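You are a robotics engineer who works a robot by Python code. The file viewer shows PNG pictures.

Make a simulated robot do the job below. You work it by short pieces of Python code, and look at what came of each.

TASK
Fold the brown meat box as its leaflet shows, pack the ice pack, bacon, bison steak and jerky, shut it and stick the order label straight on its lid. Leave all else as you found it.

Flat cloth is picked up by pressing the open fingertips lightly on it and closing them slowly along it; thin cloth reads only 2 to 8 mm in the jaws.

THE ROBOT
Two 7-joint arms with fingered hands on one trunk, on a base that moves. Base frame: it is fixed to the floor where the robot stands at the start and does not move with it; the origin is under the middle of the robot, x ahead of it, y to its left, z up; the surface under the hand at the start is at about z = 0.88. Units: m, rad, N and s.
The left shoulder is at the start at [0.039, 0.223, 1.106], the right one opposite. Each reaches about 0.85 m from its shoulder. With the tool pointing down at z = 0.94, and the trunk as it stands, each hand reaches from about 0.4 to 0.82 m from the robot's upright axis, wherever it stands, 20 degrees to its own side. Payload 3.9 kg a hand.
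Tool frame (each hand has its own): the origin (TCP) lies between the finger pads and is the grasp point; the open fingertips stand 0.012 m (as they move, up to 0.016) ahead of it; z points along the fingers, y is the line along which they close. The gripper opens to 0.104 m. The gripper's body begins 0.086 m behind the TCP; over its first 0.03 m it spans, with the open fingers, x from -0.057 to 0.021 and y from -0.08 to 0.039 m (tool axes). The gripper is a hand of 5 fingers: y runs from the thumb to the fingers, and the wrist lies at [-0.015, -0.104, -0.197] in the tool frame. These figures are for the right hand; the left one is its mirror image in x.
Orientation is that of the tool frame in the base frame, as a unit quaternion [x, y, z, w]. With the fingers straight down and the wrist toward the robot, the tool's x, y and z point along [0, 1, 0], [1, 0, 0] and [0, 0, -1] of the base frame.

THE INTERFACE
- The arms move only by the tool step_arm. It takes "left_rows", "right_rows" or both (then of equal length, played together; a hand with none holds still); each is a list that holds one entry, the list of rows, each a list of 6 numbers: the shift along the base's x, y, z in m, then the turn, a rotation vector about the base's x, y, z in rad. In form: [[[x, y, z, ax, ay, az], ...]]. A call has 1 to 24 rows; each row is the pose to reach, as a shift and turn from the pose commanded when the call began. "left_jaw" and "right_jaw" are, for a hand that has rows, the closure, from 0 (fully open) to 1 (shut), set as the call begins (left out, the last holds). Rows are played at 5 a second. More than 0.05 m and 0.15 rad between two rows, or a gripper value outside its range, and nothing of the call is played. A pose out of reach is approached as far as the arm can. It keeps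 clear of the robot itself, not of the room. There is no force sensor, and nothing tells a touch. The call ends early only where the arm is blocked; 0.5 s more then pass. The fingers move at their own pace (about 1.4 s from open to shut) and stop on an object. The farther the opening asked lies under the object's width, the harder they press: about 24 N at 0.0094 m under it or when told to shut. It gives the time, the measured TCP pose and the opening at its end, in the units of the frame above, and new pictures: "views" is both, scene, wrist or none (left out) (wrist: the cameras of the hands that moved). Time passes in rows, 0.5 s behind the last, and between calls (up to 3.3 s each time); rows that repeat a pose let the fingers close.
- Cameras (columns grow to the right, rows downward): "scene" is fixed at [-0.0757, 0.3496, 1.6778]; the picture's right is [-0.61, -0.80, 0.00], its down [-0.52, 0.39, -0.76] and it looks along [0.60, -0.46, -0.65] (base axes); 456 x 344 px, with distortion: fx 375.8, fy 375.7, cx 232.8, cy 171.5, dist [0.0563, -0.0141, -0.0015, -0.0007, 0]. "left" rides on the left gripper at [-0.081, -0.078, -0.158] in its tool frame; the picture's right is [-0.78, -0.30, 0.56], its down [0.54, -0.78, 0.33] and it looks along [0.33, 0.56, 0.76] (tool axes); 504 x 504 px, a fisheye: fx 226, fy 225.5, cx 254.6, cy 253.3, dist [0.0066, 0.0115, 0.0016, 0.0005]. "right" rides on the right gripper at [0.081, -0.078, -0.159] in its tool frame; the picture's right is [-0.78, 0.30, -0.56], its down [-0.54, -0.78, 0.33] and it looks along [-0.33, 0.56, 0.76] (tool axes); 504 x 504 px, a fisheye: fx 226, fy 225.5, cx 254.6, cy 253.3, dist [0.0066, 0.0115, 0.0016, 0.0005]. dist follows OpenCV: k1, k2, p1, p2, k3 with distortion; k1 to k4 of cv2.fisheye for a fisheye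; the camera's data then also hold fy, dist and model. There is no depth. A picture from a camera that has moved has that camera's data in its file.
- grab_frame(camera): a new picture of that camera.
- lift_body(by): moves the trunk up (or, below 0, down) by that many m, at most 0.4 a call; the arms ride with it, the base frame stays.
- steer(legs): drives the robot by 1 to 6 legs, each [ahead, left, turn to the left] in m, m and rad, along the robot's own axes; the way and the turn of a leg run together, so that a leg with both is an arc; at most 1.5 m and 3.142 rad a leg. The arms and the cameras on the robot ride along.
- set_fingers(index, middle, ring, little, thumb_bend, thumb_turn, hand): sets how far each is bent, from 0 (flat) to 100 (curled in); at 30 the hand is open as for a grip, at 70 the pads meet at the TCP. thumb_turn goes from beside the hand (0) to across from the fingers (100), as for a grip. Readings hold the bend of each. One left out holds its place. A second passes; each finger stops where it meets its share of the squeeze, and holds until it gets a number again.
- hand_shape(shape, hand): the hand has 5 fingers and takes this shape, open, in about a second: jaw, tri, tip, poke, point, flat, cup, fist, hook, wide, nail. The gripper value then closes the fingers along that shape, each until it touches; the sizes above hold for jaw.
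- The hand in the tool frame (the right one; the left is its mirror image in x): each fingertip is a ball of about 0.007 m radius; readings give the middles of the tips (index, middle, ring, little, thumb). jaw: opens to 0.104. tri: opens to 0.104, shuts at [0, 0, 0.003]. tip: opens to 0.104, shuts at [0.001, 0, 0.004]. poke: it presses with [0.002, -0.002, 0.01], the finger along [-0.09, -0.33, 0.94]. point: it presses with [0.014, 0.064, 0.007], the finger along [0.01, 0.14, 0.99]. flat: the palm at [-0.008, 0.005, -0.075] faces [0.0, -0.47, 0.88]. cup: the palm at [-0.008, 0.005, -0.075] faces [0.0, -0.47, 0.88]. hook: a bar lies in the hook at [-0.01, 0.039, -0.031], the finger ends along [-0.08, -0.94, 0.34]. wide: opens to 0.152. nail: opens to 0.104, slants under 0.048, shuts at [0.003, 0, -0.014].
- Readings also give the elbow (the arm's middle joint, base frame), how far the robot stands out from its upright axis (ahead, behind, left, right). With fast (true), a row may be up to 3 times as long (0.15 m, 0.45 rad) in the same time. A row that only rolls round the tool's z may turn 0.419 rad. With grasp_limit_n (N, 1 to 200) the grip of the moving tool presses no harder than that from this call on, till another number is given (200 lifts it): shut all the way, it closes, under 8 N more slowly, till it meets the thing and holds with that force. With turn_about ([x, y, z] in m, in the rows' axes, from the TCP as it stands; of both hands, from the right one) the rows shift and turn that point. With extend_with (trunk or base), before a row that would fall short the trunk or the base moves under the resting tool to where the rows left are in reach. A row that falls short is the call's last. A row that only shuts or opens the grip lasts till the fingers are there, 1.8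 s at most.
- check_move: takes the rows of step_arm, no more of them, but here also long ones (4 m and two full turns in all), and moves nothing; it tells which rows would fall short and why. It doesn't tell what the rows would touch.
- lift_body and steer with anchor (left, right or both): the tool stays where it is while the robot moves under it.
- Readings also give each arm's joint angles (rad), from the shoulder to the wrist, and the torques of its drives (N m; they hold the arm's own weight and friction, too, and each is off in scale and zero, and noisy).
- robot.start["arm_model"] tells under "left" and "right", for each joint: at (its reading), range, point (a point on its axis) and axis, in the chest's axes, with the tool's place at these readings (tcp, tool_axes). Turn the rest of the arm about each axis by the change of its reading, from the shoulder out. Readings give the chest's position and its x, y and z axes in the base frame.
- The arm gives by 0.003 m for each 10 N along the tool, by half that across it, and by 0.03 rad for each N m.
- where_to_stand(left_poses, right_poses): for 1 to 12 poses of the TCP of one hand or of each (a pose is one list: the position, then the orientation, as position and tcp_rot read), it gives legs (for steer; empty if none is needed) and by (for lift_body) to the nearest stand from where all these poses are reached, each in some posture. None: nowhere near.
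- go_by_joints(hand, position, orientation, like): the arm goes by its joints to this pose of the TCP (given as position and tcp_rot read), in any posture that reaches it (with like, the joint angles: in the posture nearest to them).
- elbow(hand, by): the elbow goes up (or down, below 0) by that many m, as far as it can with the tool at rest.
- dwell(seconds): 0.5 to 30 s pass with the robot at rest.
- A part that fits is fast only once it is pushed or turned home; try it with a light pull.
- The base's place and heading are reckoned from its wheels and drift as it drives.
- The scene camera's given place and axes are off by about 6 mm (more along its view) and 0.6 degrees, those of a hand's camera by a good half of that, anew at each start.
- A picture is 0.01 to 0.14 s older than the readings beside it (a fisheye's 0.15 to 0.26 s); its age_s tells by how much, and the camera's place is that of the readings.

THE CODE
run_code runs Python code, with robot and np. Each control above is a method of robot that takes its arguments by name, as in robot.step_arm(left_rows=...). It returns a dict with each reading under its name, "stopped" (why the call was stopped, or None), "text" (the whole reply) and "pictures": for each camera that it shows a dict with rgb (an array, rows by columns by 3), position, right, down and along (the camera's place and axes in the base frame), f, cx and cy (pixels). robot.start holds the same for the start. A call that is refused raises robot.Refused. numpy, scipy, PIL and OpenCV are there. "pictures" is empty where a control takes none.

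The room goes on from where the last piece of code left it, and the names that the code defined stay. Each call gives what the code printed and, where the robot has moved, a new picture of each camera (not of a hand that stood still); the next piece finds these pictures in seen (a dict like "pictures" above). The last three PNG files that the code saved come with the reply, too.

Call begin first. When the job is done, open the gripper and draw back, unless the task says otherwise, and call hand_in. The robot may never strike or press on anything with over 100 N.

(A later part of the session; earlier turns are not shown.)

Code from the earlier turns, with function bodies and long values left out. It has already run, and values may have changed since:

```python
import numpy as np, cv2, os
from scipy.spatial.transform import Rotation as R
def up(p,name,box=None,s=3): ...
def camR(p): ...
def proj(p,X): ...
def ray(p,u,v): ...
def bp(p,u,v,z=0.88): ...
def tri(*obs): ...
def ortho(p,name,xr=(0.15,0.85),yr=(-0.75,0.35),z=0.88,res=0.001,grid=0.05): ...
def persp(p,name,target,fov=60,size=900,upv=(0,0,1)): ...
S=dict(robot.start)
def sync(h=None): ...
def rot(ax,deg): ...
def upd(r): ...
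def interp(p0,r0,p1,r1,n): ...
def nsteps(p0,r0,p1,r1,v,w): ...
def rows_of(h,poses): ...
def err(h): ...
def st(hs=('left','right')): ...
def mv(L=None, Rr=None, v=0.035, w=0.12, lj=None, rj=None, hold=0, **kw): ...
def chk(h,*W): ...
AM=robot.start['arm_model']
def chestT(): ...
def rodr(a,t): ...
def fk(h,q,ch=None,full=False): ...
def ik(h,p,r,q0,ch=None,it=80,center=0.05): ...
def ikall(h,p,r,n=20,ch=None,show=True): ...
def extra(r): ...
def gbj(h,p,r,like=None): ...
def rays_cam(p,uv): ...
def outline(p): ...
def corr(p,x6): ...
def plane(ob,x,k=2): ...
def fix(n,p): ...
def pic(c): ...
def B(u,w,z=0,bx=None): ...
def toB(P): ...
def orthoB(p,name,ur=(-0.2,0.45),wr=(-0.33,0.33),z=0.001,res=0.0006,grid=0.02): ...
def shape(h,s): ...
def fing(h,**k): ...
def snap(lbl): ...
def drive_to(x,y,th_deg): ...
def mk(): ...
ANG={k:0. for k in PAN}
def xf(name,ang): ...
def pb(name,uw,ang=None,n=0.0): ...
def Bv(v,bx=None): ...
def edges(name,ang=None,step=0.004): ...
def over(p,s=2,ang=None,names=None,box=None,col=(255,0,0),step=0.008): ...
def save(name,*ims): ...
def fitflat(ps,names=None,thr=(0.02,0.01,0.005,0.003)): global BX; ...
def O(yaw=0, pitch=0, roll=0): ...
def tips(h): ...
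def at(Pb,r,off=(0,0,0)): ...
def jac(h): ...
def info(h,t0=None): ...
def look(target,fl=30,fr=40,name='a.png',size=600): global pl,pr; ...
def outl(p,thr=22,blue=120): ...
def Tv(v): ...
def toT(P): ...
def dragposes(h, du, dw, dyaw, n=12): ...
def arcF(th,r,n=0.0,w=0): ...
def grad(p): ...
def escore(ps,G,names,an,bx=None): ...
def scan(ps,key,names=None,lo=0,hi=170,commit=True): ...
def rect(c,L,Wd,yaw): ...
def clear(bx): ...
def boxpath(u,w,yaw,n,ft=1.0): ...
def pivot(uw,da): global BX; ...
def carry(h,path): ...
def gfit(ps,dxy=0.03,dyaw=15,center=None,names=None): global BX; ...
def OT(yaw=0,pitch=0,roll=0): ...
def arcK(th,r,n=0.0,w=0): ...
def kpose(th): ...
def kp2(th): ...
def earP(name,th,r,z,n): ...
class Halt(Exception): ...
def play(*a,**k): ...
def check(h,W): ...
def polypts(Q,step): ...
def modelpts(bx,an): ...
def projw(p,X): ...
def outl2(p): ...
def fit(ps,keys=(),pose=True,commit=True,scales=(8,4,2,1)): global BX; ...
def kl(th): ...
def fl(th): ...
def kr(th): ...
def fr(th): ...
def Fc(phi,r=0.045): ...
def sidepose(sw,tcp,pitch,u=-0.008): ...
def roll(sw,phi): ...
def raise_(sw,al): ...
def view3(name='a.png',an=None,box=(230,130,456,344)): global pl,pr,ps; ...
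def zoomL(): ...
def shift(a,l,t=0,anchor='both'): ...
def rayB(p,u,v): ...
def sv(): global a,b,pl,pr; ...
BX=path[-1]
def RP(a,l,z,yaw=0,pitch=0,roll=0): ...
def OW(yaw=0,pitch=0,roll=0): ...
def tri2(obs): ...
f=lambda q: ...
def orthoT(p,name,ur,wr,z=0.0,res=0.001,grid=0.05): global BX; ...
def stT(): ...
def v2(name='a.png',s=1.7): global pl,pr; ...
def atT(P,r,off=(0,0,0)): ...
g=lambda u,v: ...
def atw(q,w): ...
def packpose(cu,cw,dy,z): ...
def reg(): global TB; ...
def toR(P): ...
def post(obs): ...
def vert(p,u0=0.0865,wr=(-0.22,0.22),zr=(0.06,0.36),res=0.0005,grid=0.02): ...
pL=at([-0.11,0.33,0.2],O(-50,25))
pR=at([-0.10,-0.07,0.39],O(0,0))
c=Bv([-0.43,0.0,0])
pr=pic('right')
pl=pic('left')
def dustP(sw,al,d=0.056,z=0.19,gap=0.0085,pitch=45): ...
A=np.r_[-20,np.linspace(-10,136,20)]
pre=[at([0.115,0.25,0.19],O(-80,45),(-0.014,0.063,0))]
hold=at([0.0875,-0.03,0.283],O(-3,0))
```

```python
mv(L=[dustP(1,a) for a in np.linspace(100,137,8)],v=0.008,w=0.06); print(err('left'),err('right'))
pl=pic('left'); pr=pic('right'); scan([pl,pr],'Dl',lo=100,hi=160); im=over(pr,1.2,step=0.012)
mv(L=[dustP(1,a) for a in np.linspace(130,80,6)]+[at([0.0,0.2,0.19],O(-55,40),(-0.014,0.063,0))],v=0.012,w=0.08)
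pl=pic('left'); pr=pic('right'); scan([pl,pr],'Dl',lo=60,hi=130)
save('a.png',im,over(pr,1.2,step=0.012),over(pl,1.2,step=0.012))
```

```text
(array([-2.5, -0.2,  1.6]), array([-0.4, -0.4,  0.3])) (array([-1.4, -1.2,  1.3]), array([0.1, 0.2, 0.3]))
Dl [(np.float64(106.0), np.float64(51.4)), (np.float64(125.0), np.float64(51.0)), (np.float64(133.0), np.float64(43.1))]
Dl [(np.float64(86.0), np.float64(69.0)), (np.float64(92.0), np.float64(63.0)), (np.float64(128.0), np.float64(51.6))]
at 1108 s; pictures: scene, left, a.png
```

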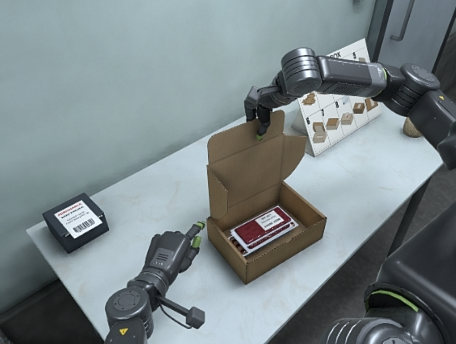

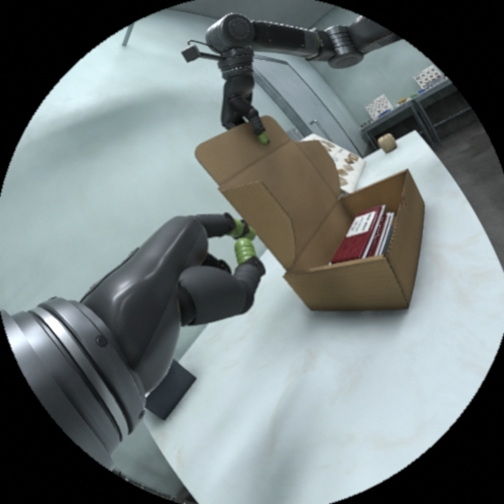

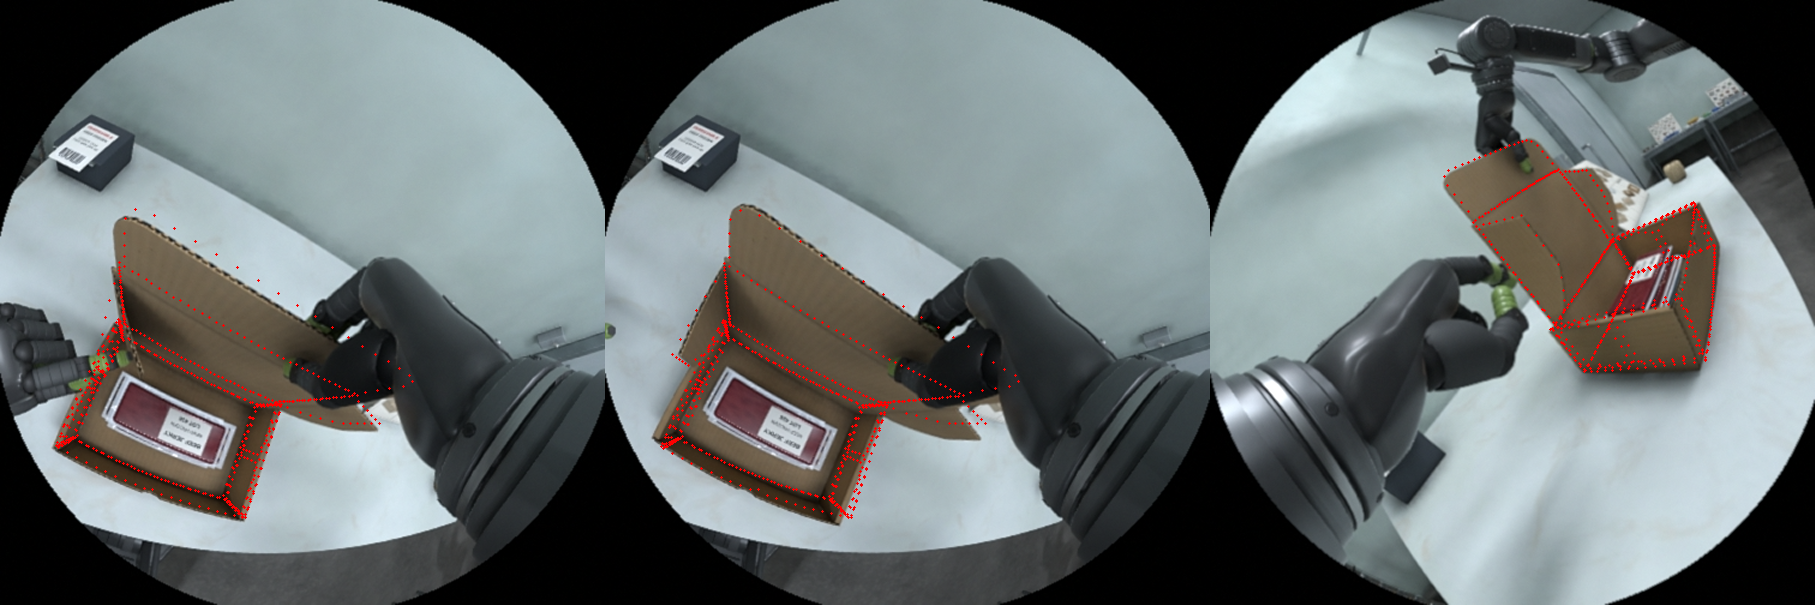

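```python
ANG['Dl']=92
fit([pl,pr],(),True); fit([pl,pr],('D','T','Dr'),True,scales=(3,2,1)); scan([pl,pr],'Dl',lo=60,hi=130)
a=persp(pr,None,Bv([0.03,0.11,0.15]),fov=45,size=700,upv=Bv([1,0,0])-Bv([0,0,0])); b=persp(pl,None,Bv([0.04,0.11,0.16]),fov=55,size=700)
save('a.png',over(a,1,step=0.006),over(b,1,step=0.006))
```

```text
fit [ 0.3881 -0.102  -2.4288] {} n 983 rms 0.58
fit [ 0.3881 -0.1021 -2.1865] {'D': 0.1, 'T': -0.4, 'Dr': 8.9} n 999 rms 0.54
Dl [(np.float64(93.0), np.float64(69.2)), (np.float64(97.0), np.float64(63.8)), (np.float64(108.0), np.float64(47.0))]
at 1108 s; pictures: a.png
```

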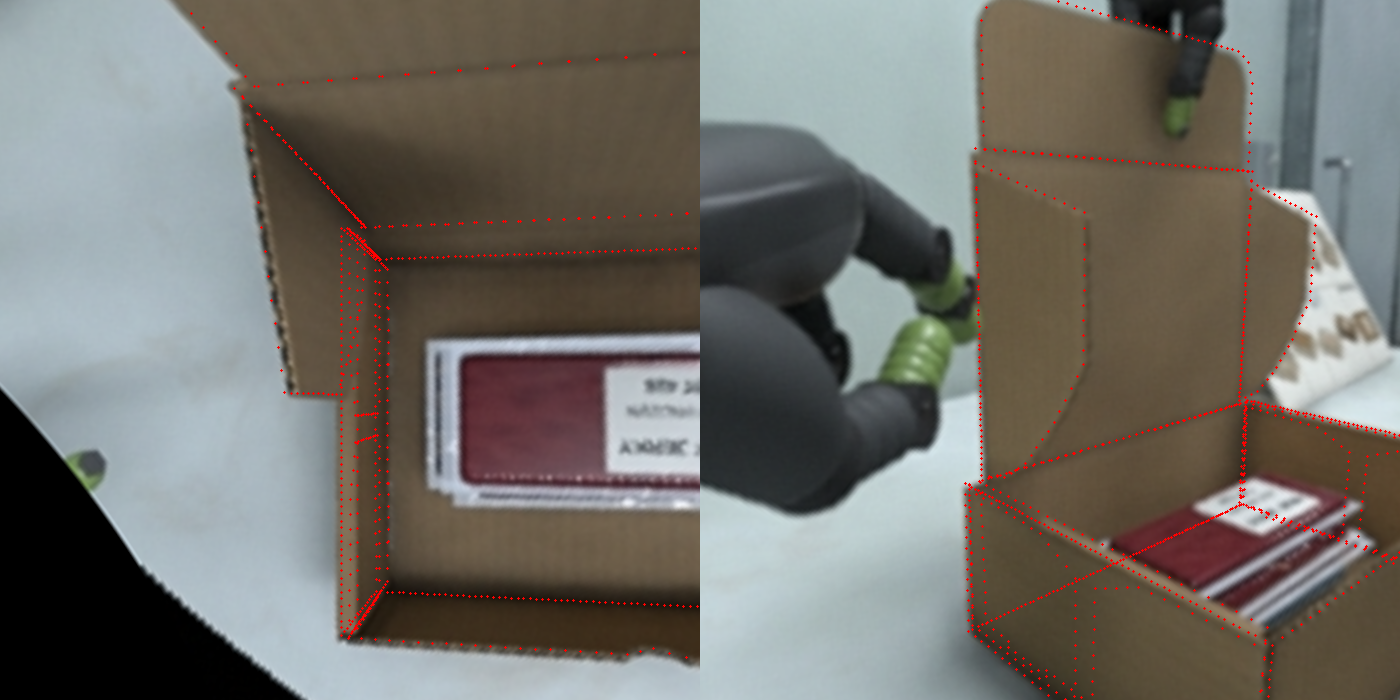

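```python
ANG['Dl']=94.5
mv(Rr=(None,None),rj=0.5,hold=1)
preR=at([0.115,-0.25,0.19],O(80,45),(0.014,0.063,0))
WR=[at([0.0875,-0.03,0.37],O(0,0)),at([0.04,-0.27,0.33],O(40,20))]
WL=[at([0.0,0.24,0.28],O(-40,25)),at([0.0,0.2,0.38],O(-10,5))]
check('right',WR+[preR]+[dustP(-1,a) for a in A]); check('left',WL+[at([0.0875,0.03,0.37],O(3,0)),at([0.0875,0.03,0.283],O(3,0))])
mv(Rr=WR,L=WL,v=0.025)
shape('right','point'); shape('left','jaw')
mv(Rr=preR,L=at([0.0875,0.03,0.37],O(3,0)),lj=0.5,v=0.025)
pl=pic('left'); pr=pic('right'); fit([pl,pr],(),True)
mv(L=at([0.0875,0.03,0.283],O(3,0)),v=0.015); mv(L=(None,None),lj=1.0,hold=3)
mv(Rr=dustP(-1,-15),v=0.015); st(); print(toB(tips('right')).round(3))
view3('a.png',box=(160,60,386,274))
```

```text
left hand would fall short: row 2, 3, 4 (row 2: joint 3, 7 at its end (1 is at the shoulder); short by 0.096 m and 0.559 rad; another posture of the arm reaches the last pose; with extend_with the robot looks for a place from which the rows are in reach)
Traceback (most recent call last):
  File "code158", line 6, in <module>
    check('right',WR+[preR]+[dustP(-1,a) for a in A]); check('left',WL+[at([0.0875,0.03,0.37],O(3,0)),at([0.0875,0.03,0.283],O(3,0))])
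                                                       ~~~~~^^^^^^^^^^^^^^^^^^^^^^^^^^^^^^^^^^^^^^^^^^^^^^^^^^^^^^^^^^^^^^^^^^^^^^^^^^
  File "code54", line 10, in check
    if 'every row' not in t: print(t); raise Halt('not in reach')
                                       ^^^^^^^^^^^^^^^^^^^^^^^^^^
Halt: not in reach
at 1110 s; pictures: scene, right
```

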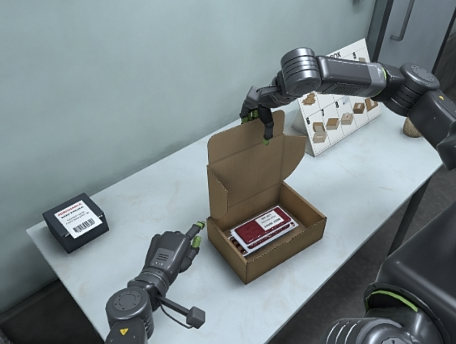

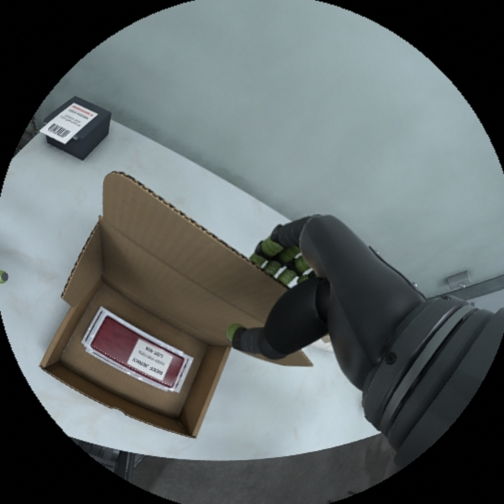

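```python
st(); print(np.array(AM['left']['range']).round(2).tolist())
cands={'a':[at([0.0,0.24,0.20],O(-50,10)),at([0.0,0.24,0.28],O(-35,0)),at([0.02,0.2,0.38],O(-15,0))],
'b':[at([0.06,0.26,0.20],O(-60,20)),at([0.06,0.26,0.28],O(-40,0)),at([0.05,0.2,0.38],O(-15,0))],
'c':[at([0.06,0.3,0.20],O(-50,25)),at([0.06,0.3,0.20],O(-20,5)),at([0.05,0.22,0.38],O(-10,0))]}
for k,W in cands.items():
    try: check('left',W+[at([0.0875,0.03,0.37],O(3,0)),at([0.0875,0.03,0.283],O(3,0))]); print(k,'ok')
    except Halt: pass
```

```text
left [0.3677, 0.1364, 1.0254] err [-1.3 -1.1 -2.1] [-0.1 -0.1  0.5] open 0.0 q [2.19, 1.55, -2.44, 2.05, -0.12, 0.43, 1.46] el [-0.015, 0.4247, 1.188]
right [0.4788, -0.1375, 1.1629] err [-2.4 -0.8  1.9] [0.1 0.1 0. ] open 0.0516 q [1.82, 0.34, -1.33, 1.6, 1.17, -1.69, 1.24] el [0.2919, -0.4293, 1.2675]
[[-1.15, 2.97], [-0.4, 2.57], [-2.57, 2.57], [0.03, 2.51], [-2.86, 2.86], [-2.01, 2.01], [-3.0, 3.0]]
left hand would fall short: row 3, 4, 5 (row 3: joint 3, 7 at its end (1 is at the shoulder); short by 0.109 m and 0.367 rad; another posture of the arm reaches the last pose; with extend_with the robot looks for a place from which the rows are in reach)
left hand would fall short: row 3, 4, 5 (row 3: joint 3, 7 at its end (1 is at the shoulder); short by 0.063 m and 0.244 rad; another posture of the arm reaches the last pose; with extend_with the robot looks for a place from which the rows are in reach)
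left hand would fall short: row 2, 3, 4, 5 (row 2: joint 3, 7 at its end (1 is at the shoulder); short by 0.002 m and 0.14 rad; another posture of the arm reaches the last pose; with extend_with the robot looks for a place from which the rows are in reach)
at 1110 s; pictures: scene
```

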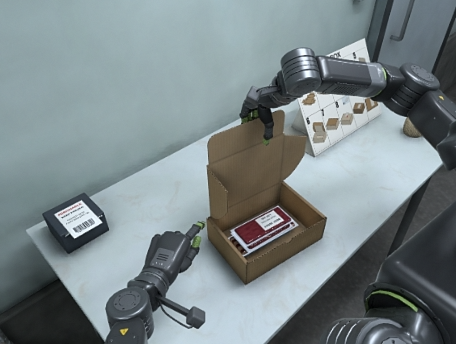

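```python
cands={'d':[at([0.0,0.26,0.2],O(-50,55)),at([0.08,0.34,0.22],O(0,58)),at([0.06,0.3,0.25],O(0,25)),at([0.05,0.2,0.38],O(-5,0))],
'e':[at([0.0,0.26,0.2],O(-50,65)),at([0.08,0.34,0.24],O(-5,68)),at([0.06,0.3,0.25],O(-5,25)),at([0.05,0.2,0.38],O(-5,0))]}
okk=None
for k,W in cands.items():
    try: check('left',W+[at([0.0875,0.03,0.37],O(3,0)),at([0.0875,0.03,0.283],O(3,0))]); print(k,'ok'); okk=okk or k
    except Halt: pass
if okk:
    mv(Rr=WR,v=0.025)
    for w_ in cands[okk]: mv(L=w_,v=0.025); st(('left',))
```

```text
left hand would fall short: row 3, 4, 5, 6 (row 3: joint 3, 5 at its end (1 is at the shoulder); short by 0.042 m and 0.454 rad; another posture of the arm reaches the last pose; with extend_with the robot looks for a place from which the rows are in reach)
left hand would fall short: row 3, 4, 5, 6 (row 3: joint 5 at its end (1 is at the shoulder); short by 0.03 m and 0.489 rad; another posture of the arm reaches the last pose; with extend_with the robot looks for a place from which the rows are in reach)
at 1110 s; pictures: scene
```

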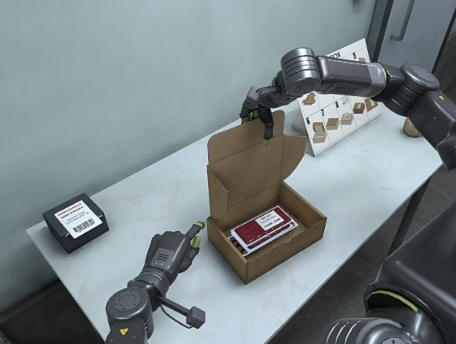

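```python
q0=np.array(S['left_joint angles'])
tgt=at([0.04,0.33,0.26],O(-25,15))
q1,e,m=ik('left',tgt[0],tgt[1],[1.5,1.2,-1.3,1.9,1.2,-1.1,0.4]); print(q1.round(2),e,m)
pts=[]
for t in np.linspace(0,1,9):
    P,Q,J,_=fk('left',q0+(q1-q0)*t,None,True); tip=P+Q@np.array([-0.014,0.063,0]); pts.append(toB(tip)); print(toB(tip).round(3),toB(J[5]).round(3),toB(J[3]).round(3))
pts=np.array(pts)
if pts[:,1].min()>0.18 and pts[:,2].min()>0.12:
    mv(Rr=WR,v=0.025)
    gbj('left',*tgt,like=q1); st()
```

```text
[ 1.45  1.34 -1.03  1.83  1.64 -1.05 -0.  ] 3.758281075779278e-16 0.6812501954157801
[-0.011  0.191  0.191] [-0.15   0.407  0.234] [-0.423  0.515  0.311]
[0.046 0.224 0.236] [-0.136  0.409  0.259] [-0.414  0.515  0.316]
[0.091 0.261 0.272] [-0.124  0.408  0.285] [-0.406  0.514  0.32 ]
[0.123 0.297 0.295] [-0.113  0.407  0.311] [-0.396  0.514  0.322]
[0.142 0.325 0.304] [-0.104  0.405  0.335] [-0.387  0.513  0.323]
[0.148 0.34  0.301] [-0.097  0.403  0.359] [-0.378  0.511  0.322]
[0.142 0.338 0.291] [-0.093  0.403  0.382] [-0.369  0.51   0.319]
[0.123 0.321 0.28 ] [-0.091  0.404  0.404] [-0.361  0.509  0.314]
[0.089 0.292 0.276] [-0.091  0.408  0.424] [-0.354  0.507  0.309]
left [0.44, 0.227, 1.1378] err [-0.7  0.9 -0.2] [ 0.1 -0.1  0.1] open 0.0 q [1.51, 1.34, -1.08, 1.83, 1.66, -1.06, -0.01] el [0.0545, 0.4142, 1.1863]
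right [0.418, -0.3753, 1.2088] err [ 0.2 -1.9  0.8] [ 0.1  0.1 -0.1] open 0.0516 q [1.63, 1.29, -1.0, 1.96, 1.73, -1.13, 0.11] el [0.1008, -0.653, 1.1979]
at 1118 s; pictures: scene, right, left
```

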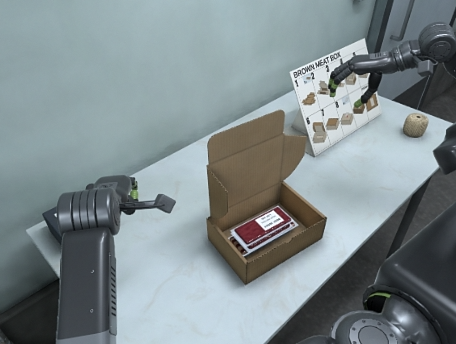

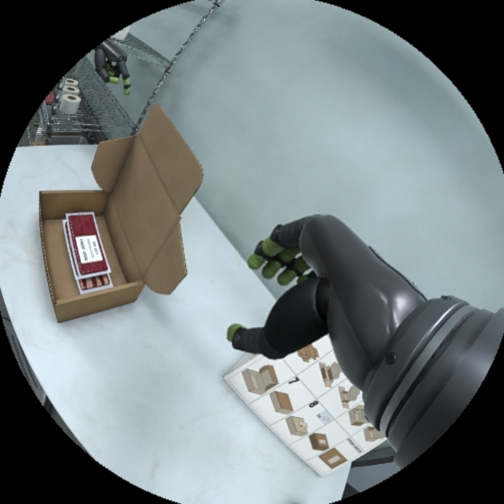

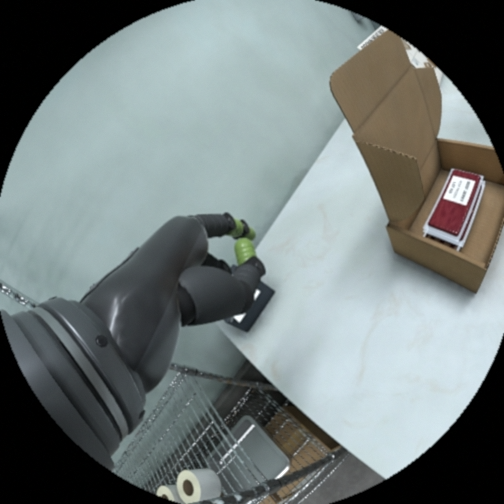

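```python
preR=at([0.115,-0.25,0.19],O(80,33),(0.014,0.063,0))
WL=[at([0.06,0.22,0.39],O(-10,3)),at([0.0875,0.03,0.375],O(3,0))]
check('right',[preR]+[dustP(-1,a,pitch=33) for a in A]); check('left',WL+[at([0.0875,0.03,0.283],O(3,0))])
shape('right','point'); shape('left','jaw')
mv(Rr=[preR],L=WL,lj=0.5,v=0.025)
pl=pic('left'); pr=pic('right'); fit([pl,pr],(),True)
mv(L=at([0.0875,0.03,0.283],O(3,0)),v=0.015); mv(L=(None,None),lj=1.0,hold=3)
mv(Rr=dustP(-1,-15,pitch=33),v=0.015); st(); print(toB(tips('right')).round(3))
view3('a.png',box=(160,60,386,274))
```

```text
fit [ 0.3868 -0.1037 -2.4173] {} n 862 rms 0.47
left [0.476, -0.0773, 1.1622] err [0.5 0.1 1.2] [ 0.2  0.1 -0.4] open 0.0 q [1.83, 0.37, -1.32, 1.62, 1.19, -1.66, 1.16] el [0.2696, 0.2059, 1.2629]
right [0.4894, -0.3314, 1.0343] err [-2.7  0.3  0.6] [0.1 0.2 0.3] open 0.0958 q [1.13, 0.98, -0.97, 1.38, 2.38, -1.13, -1.22] el [0.1729, -0.6055, 1.1058]
[[ 0.107 -0.169  0.191]
 [ 0.115 -0.262  0.199]
 [ 0.13  -0.269  0.202]
 [ 0.141 -0.273  0.206]
 [ 0.096 -0.21   0.196]]
at 1132 s; pictures: scene, right, left, a.png
```

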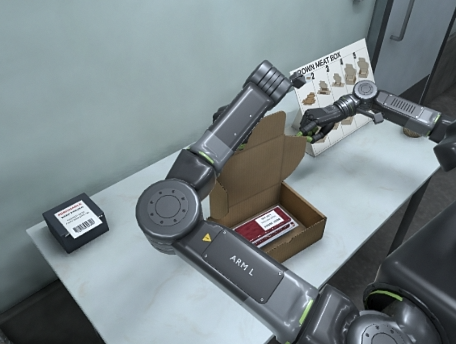

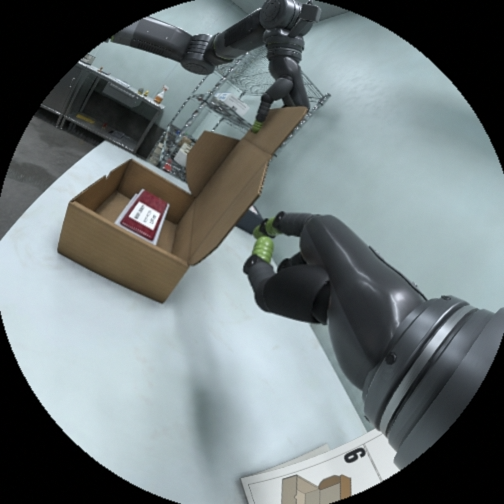

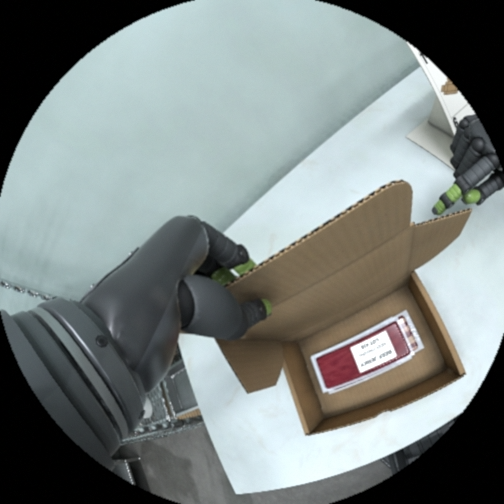

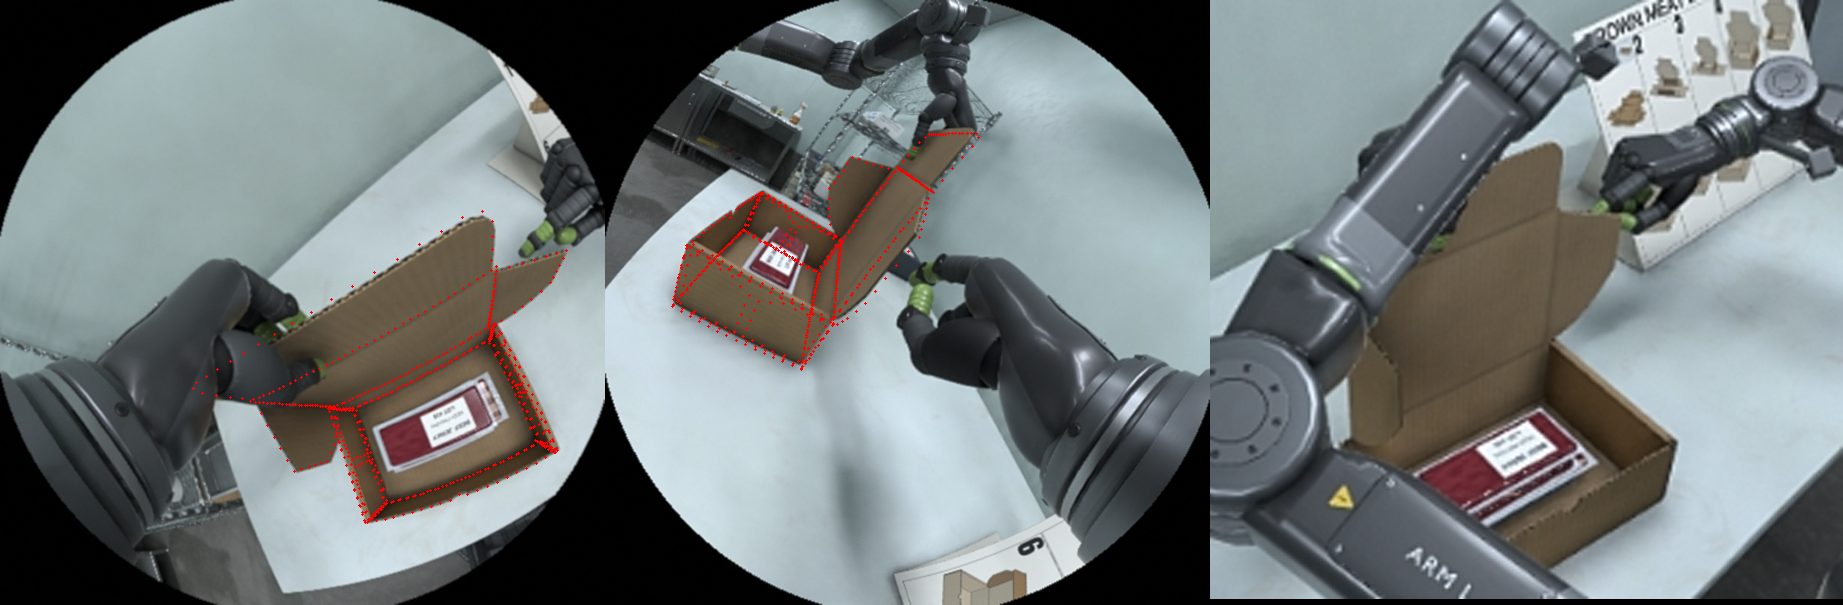

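```python
mv(L=at([0.0875,0.03,0.280],O(3,0)),v=0.004)
mv(Rr=[dustP(-1,a,pitch=33) for a in np.linspace(-5,137,22)],v=0.01,w=0.06); print(err('left'),err('right'))
pl=pic('left'); pr=pic('right'); ANG['Dr']=135; im=over(pl,1.2,step=0.012)
mv(Rr=[dustP(-1,a,pitch=33) for a in np.linspace(130,80,6)]+[at([0.02,-0.2,0.2],O(60,22),(0.014,0.063,0))],v=0.012,w=0.08)
mv(L=(None,None),lj=0.5,hold=1)
pl=pic('left'); pr=pic('right'); ANG['Dr']=94; fit([pl,pr],(),True); scan([pl,pr],'Dr',lo=60,hi=130); st()
a=persp(pl,None,Bv([0.03,-0.11,0.15]),fov=45,size=600,upv=Bv([1,0,0])-Bv([0,0,0]))
save('a.png',im,over(a,1,step=0.006),over(pr,1.2,step=0.012))
```

```text
(array([2. , 1. , 2.5]), array([ 0.2, -0.1, -0.5])) (array([-2.1, -2.2,  1.4]), array([ 0.2, -0.3,  0.3]))
fit [ 0.3849 -0.1045 -1.7805] {} n 955 rms 0.52
Dr [(np.float64(87.0), np.float64(79.3)), (np.float64(104.0), np.float64(59.8)), (np.float64(109.0), np.float64(59.3))]
left [0.4769, -0.0766, 1.1584] err [1.4 0.8 0.4] [ 0.   0.  -0.1] open 0.0501 q [1.84, 0.38, -1.34, 1.62, 1.2, -1.65, 1.17] el [0.2681, 0.2085, 1.2622]
right [0.3779, -0.361, 1.0543] err [-0.9  0.1 -0.1] [0.6 0.2 0.1] open 0.0 q [1.26, 1.48, -1.16, 2.07, 2.1, -0.72, -0.61] el [0.0387, -0.675, 1.1747]
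at 1144 s; pictures: scene, right, left, a.png
```

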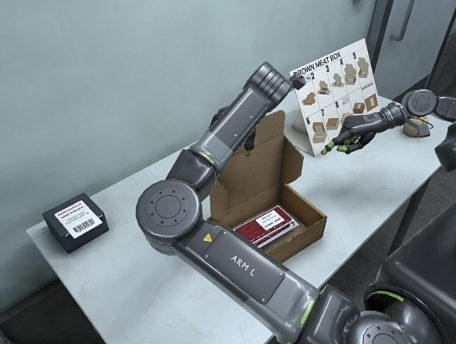

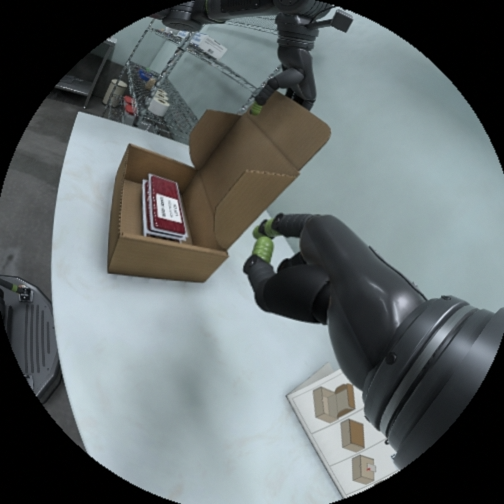

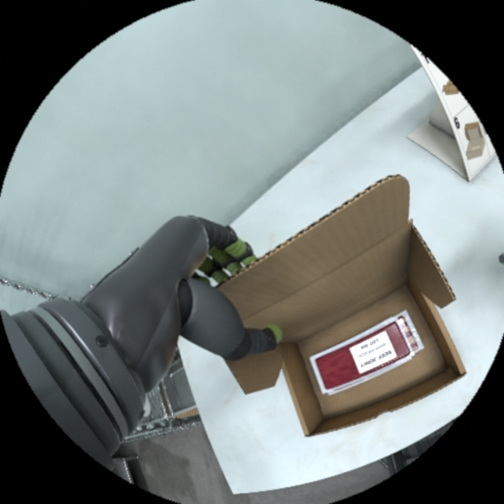

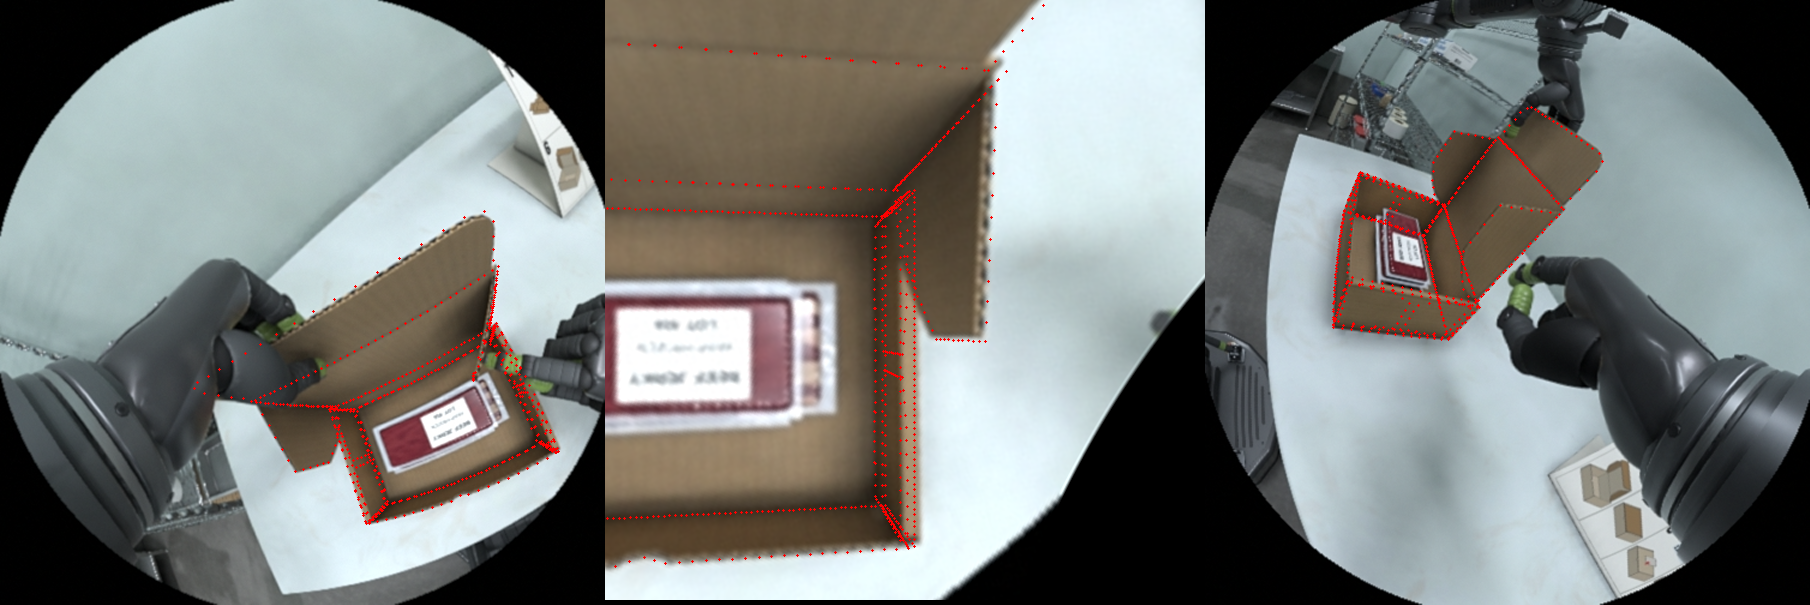

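```python
mv(L=at([0.0875,0.03,0.283],O(3,0)),v=0.004); mv(L=(None,None),lj=1.0,hold=2); mv(L=at([0.0875,0.03,0.280],O(3,0)),v=0.004)
mv(Rr=[dustP(-1,78,pitch=30)]+[dustP(-1,a,pitch=30) for a in np.linspace(85,144,10)],v=0.01,w=0.06); print(err('left'),err('right'))
mv(Rr=[dustP(-1,a,pitch=30) for a in np.linspace(135,85,6)]+[at([0.02,-0.2,0.2],O(60,22),(0.014,0.063,0))],v=0.012,w=0.08)
mv(L=(None,None),lj=0.5,hold=1)
pl=pic('left'); pr=pic('right'); ANG['Dr']=94; fit([pl,pr],(),True); scan([pl,pr],'Dr',lo=60,hi=130); st()
a=persp(pl,None,Bv([0.03,-0.11,0.15]),fov=45,size=600,upv=Bv([1,0,0])-Bv([0,0,0]))
save('a.png',over(a,1,step=0.006),over(pr,1.2,step=0.012))
```

```text
(array([0.8, 1. , 2.1]), array([ 0.1,  0.1, -0.6])) (array([-1.5, -1.3,  2.8]), array([ 0.7, -0. , -0.1]))
fit [ 0.3837 -0.1034 -1.5028] {} n 955 rms 0.58
Dr [(np.float64(95.0), np.float64(77.2)), (np.float64(108.0), np.float64(54.2)), (np.float64(120.0), np.float64(50.7))]
left [0.4735, -0.0776, 1.1587] err [ 0.2 -0.3  0.7] [ 0.2  0.  -0.1] open 0.0499 q [1.84, 0.38, -1.34, 1.63, 1.2, -1.66, 1.18] el [0.2714, 0.211, 1.2607]
right [0.378, -0.3622, 1.054] err [-1.8 -0.1 -0.4] [0.4 0.4 0.2] open 0.0958 q [1.39, 1.48, -1.29, 2.06, 2.13, -0.72, -0.64] el [0.0433, -0.6718, 1.1786]
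at 1157 s; pictures: scene, right, a.png
```

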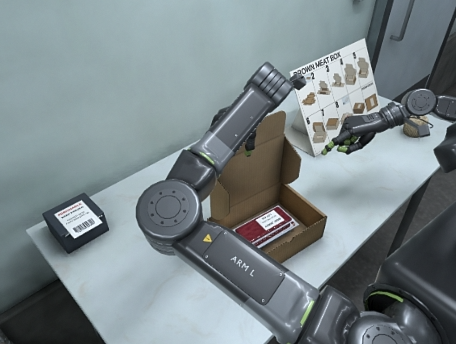

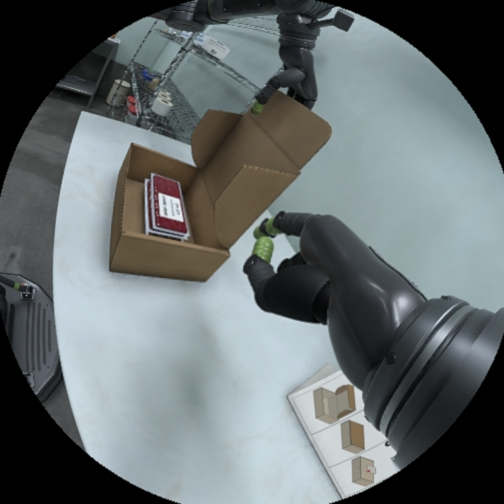

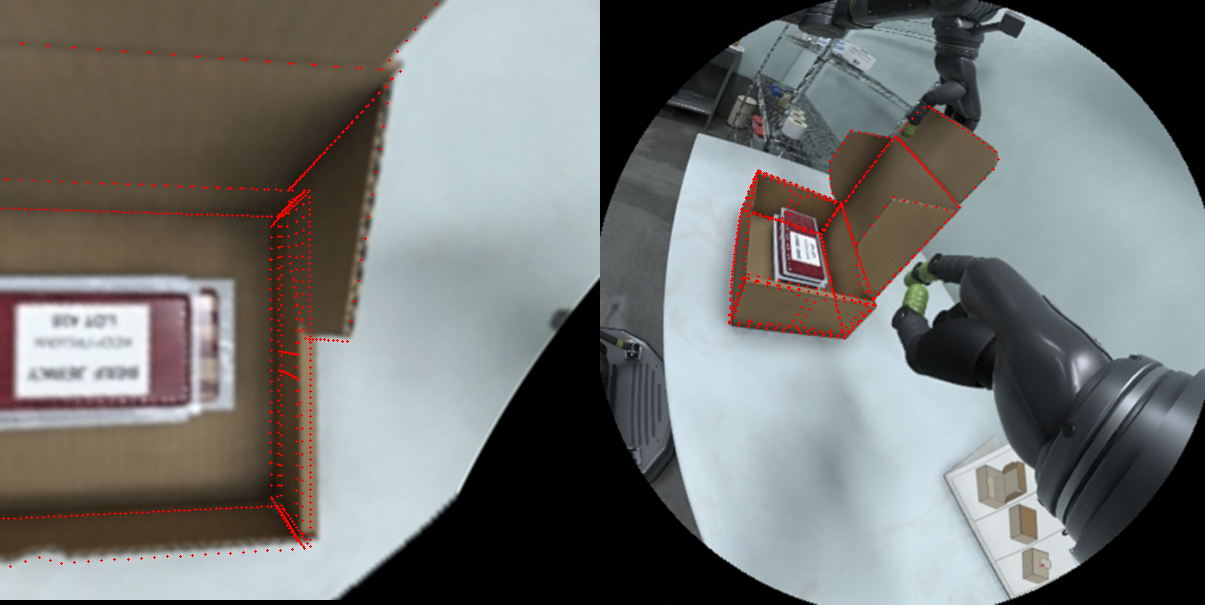

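```python
def tuckP(T,d=0.052,w=0.02,pitch=None,th=0):
    e=np.array([-np.sin(np.radians(th)),np.cos(np.radians(th))]); c=np.array([0.0875,0.085])+0.171*e
    a=np.radians(th+T); P=c+d*np.array([-np.sin(a),np.cos(a)])
    return at([P[0],w,P[1]],O(3,0)*rot('x',0)*R.identity() if False else O(3,np.interp(T,[0,30,60,110],[0,36,62,97]) if pitch is None else pitch),(0,0,0.003))
check('left',[tuckP(T) for T in np.linspace(0,108,19)])
mv(Rr=at([-0.02,-0.24,0.22],O(60,22),(0.014,0.063,0)),L=tuckP(0),v=0.012)
mv(L=(None,None),lj=1.0,hold=3)
mv(L=[tuckP(T) for T in np.linspace(5,60,12)],v=0.01,w=0.08); st(('left',))
view3('a.png',{'T':60},box=(160,60,386,274))
```

```text
left [0.4203, -0.0846, 1.165] err [-3.7  0.   3.6] [ 0.1 -0.3 -0.7] open 0.0 q [1.82, 0.38, -1.84, 2.34, -0.05, -1.95, 1.81] el [0.2735, 0.2087, 1.2468]
at 1165 s; pictures: scene, right, left, a.png
```

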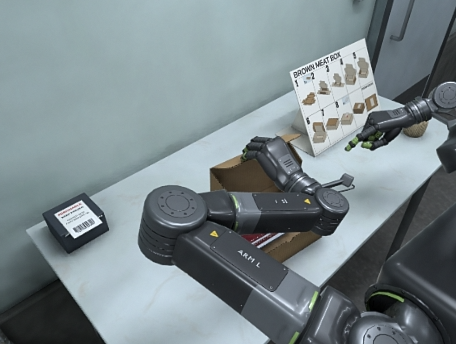

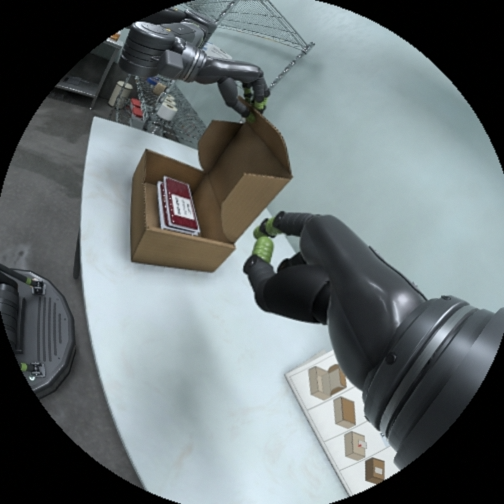

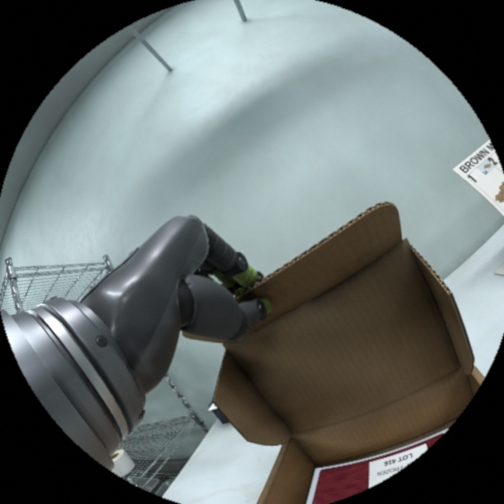

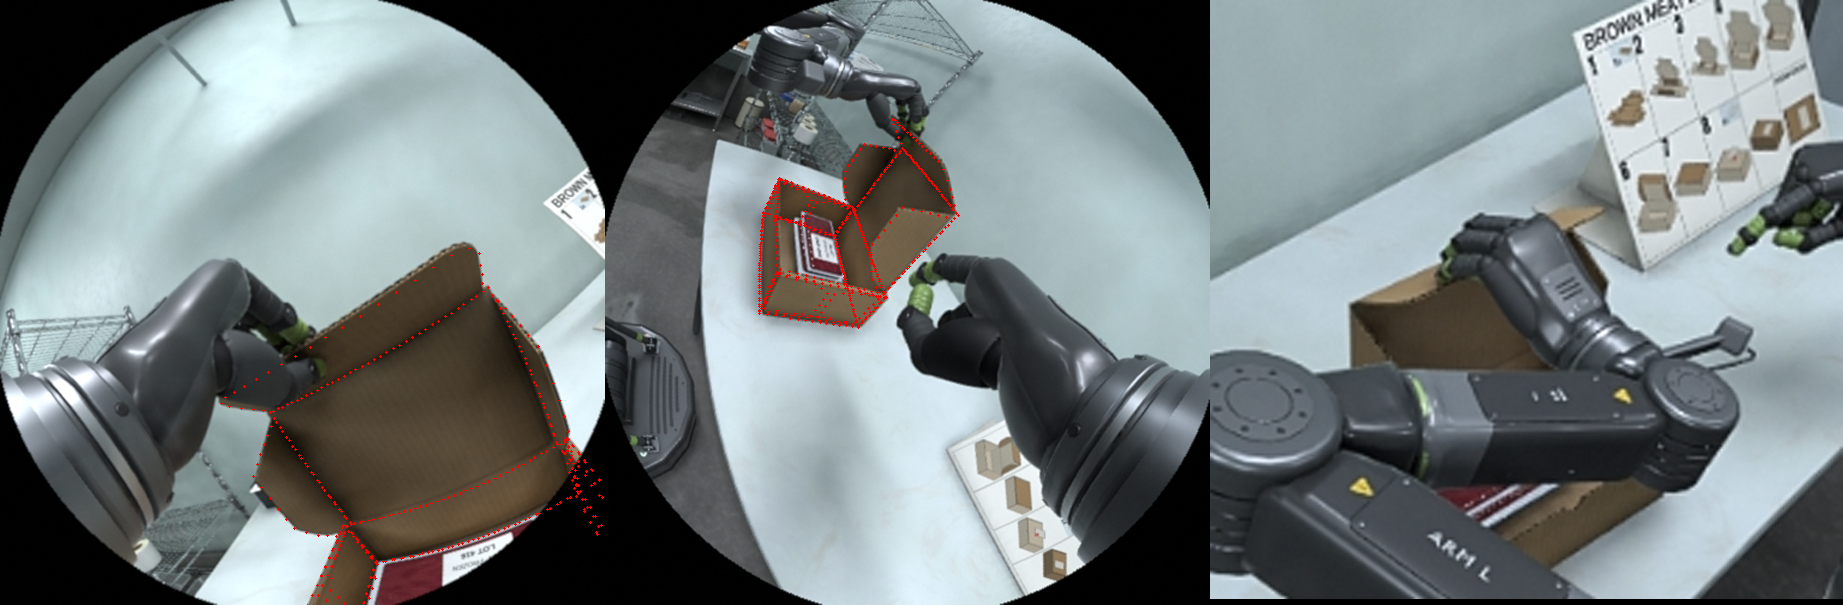

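```python
st()
W=[tuckP(T) for T in np.linspace(65,106,9)]
check('left',W)
mv(L=W,v=0.01,w=0.08); st(('left',))
pl=pic('left'); pr=pic('right'); ANG['T']=104
scan([pl,pr],'T',lo=80,hi=130)
view3('a.png',box=(160,60,386,274))
```

```text
left [0.4203, -0.0846, 1.165] err [-3.7  0.   3.6] [ 0.1 -0.3 -0.7] open 0.0 q [1.82, 0.38, -1.84, 2.34, -0.05, -1.95, 1.81] el [0.2735, 0.2087, 1.2468]
right [0.3353, -0.4011, 1.0737] err [-3.5 -1.2 -0.7] [ 0.3  0.3 -0.1] open 0.0958 q [1.4, 1.66, -1.26, 2.11, 2.29, -0.81, -0.78] el [-0.0129, -0.6698, 1.1945]
left [0.4168, -0.0852, 1.1223] err [-1.9 -0.7  2.9] [ 0.1 -0.6 -0.1] open 0.0 q [1.4, 0.37, -2.01, 2.07, -1.1, -1.97, 1.68] el [0.2714, 0.2069, 1.1095]
T [(np.float64(104.0), np.float64(78.2)), (np.float64(117.0), np.float64(64.6)), (np.float64(115.0), np.float64(64.3))]
at 1168 s; pictures: scene, left, a.png
```

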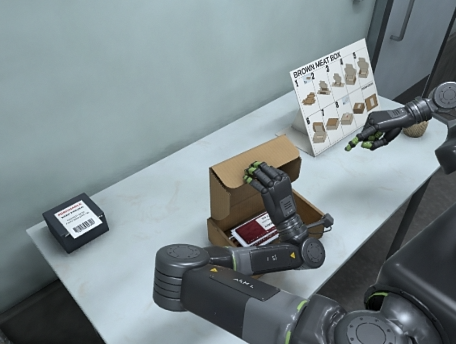

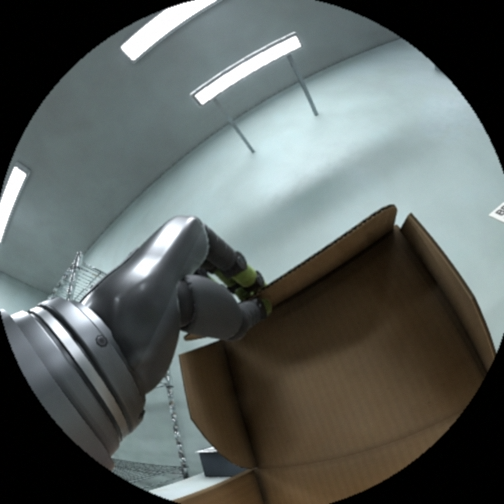

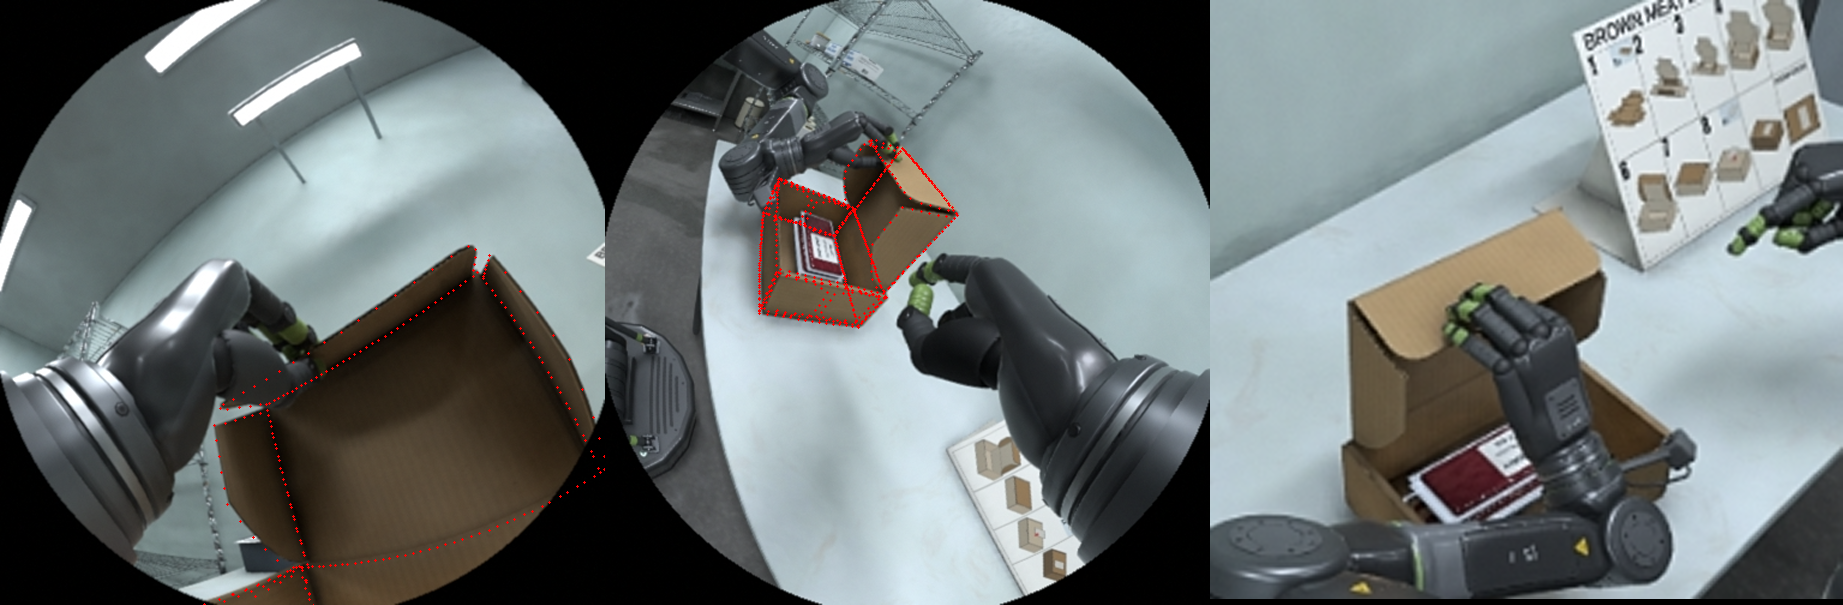

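```python
W=[tuckP(T) for T in np.linspace(100,64,7)]
check('left',W); mv(L=W,v=0.012,w=0.1)
mv(L=(None,None),lj=0.35,hold=2)
shift(-0.13,0,0,anchor=None); st()
pl=pic('left'); pr=pic('right'); ANG['T']=62
fit([pl,pr],('D',),True); scan([pl,pr],'T',lo=30,hi=110); scan([pl,pr],'Dl',lo=75,hi=115); scan([pl,pr],'Dr',lo=75,hi=115)
view3('a.png',box=(160,80,386,294))
```

```text
None [] [-0.1637, -0.1289, 0.028]
left [0.2979, -0.0871, 1.1593] err [0. 0. 0.] [0. 0. 0.] open 0.0679 q [1.22, 0.39, -1.36, 2.33, -0.52, -1.79, 1.23] el [0.136, 0.2088, 1.0669]
right [0.2106, -0.4051, 1.075] err [0. 0. 0.] [0. 0. 0.] open 0.0958 q [1.37, 1.66, -1.22, 2.11, 2.3, -0.81, -0.78] el [-0.1406, -0.6818, 1.194]
fit [ 0.3931 -0.1046 -0.3444] {'D': 3.8} n 693 rms 0.58
T [(np.float64(60.0), np.float64(102.6)), (np.float64(86.0), np.float64(70.2)), (np.float64(80.0), np.float64(69.2))]
Dl [(np.float64(94.0), np.float64(90.9)), (np.float64(83.0), np.float64(81.9))]
Dr [(np.float64(96.0), np.float64(90.3)), (np.float64(103.0), np.float64(78.0)), (np.float64(106.0), np.float64(76.9))]
at 1174 s; pictures: scene, right, left, a.png
```

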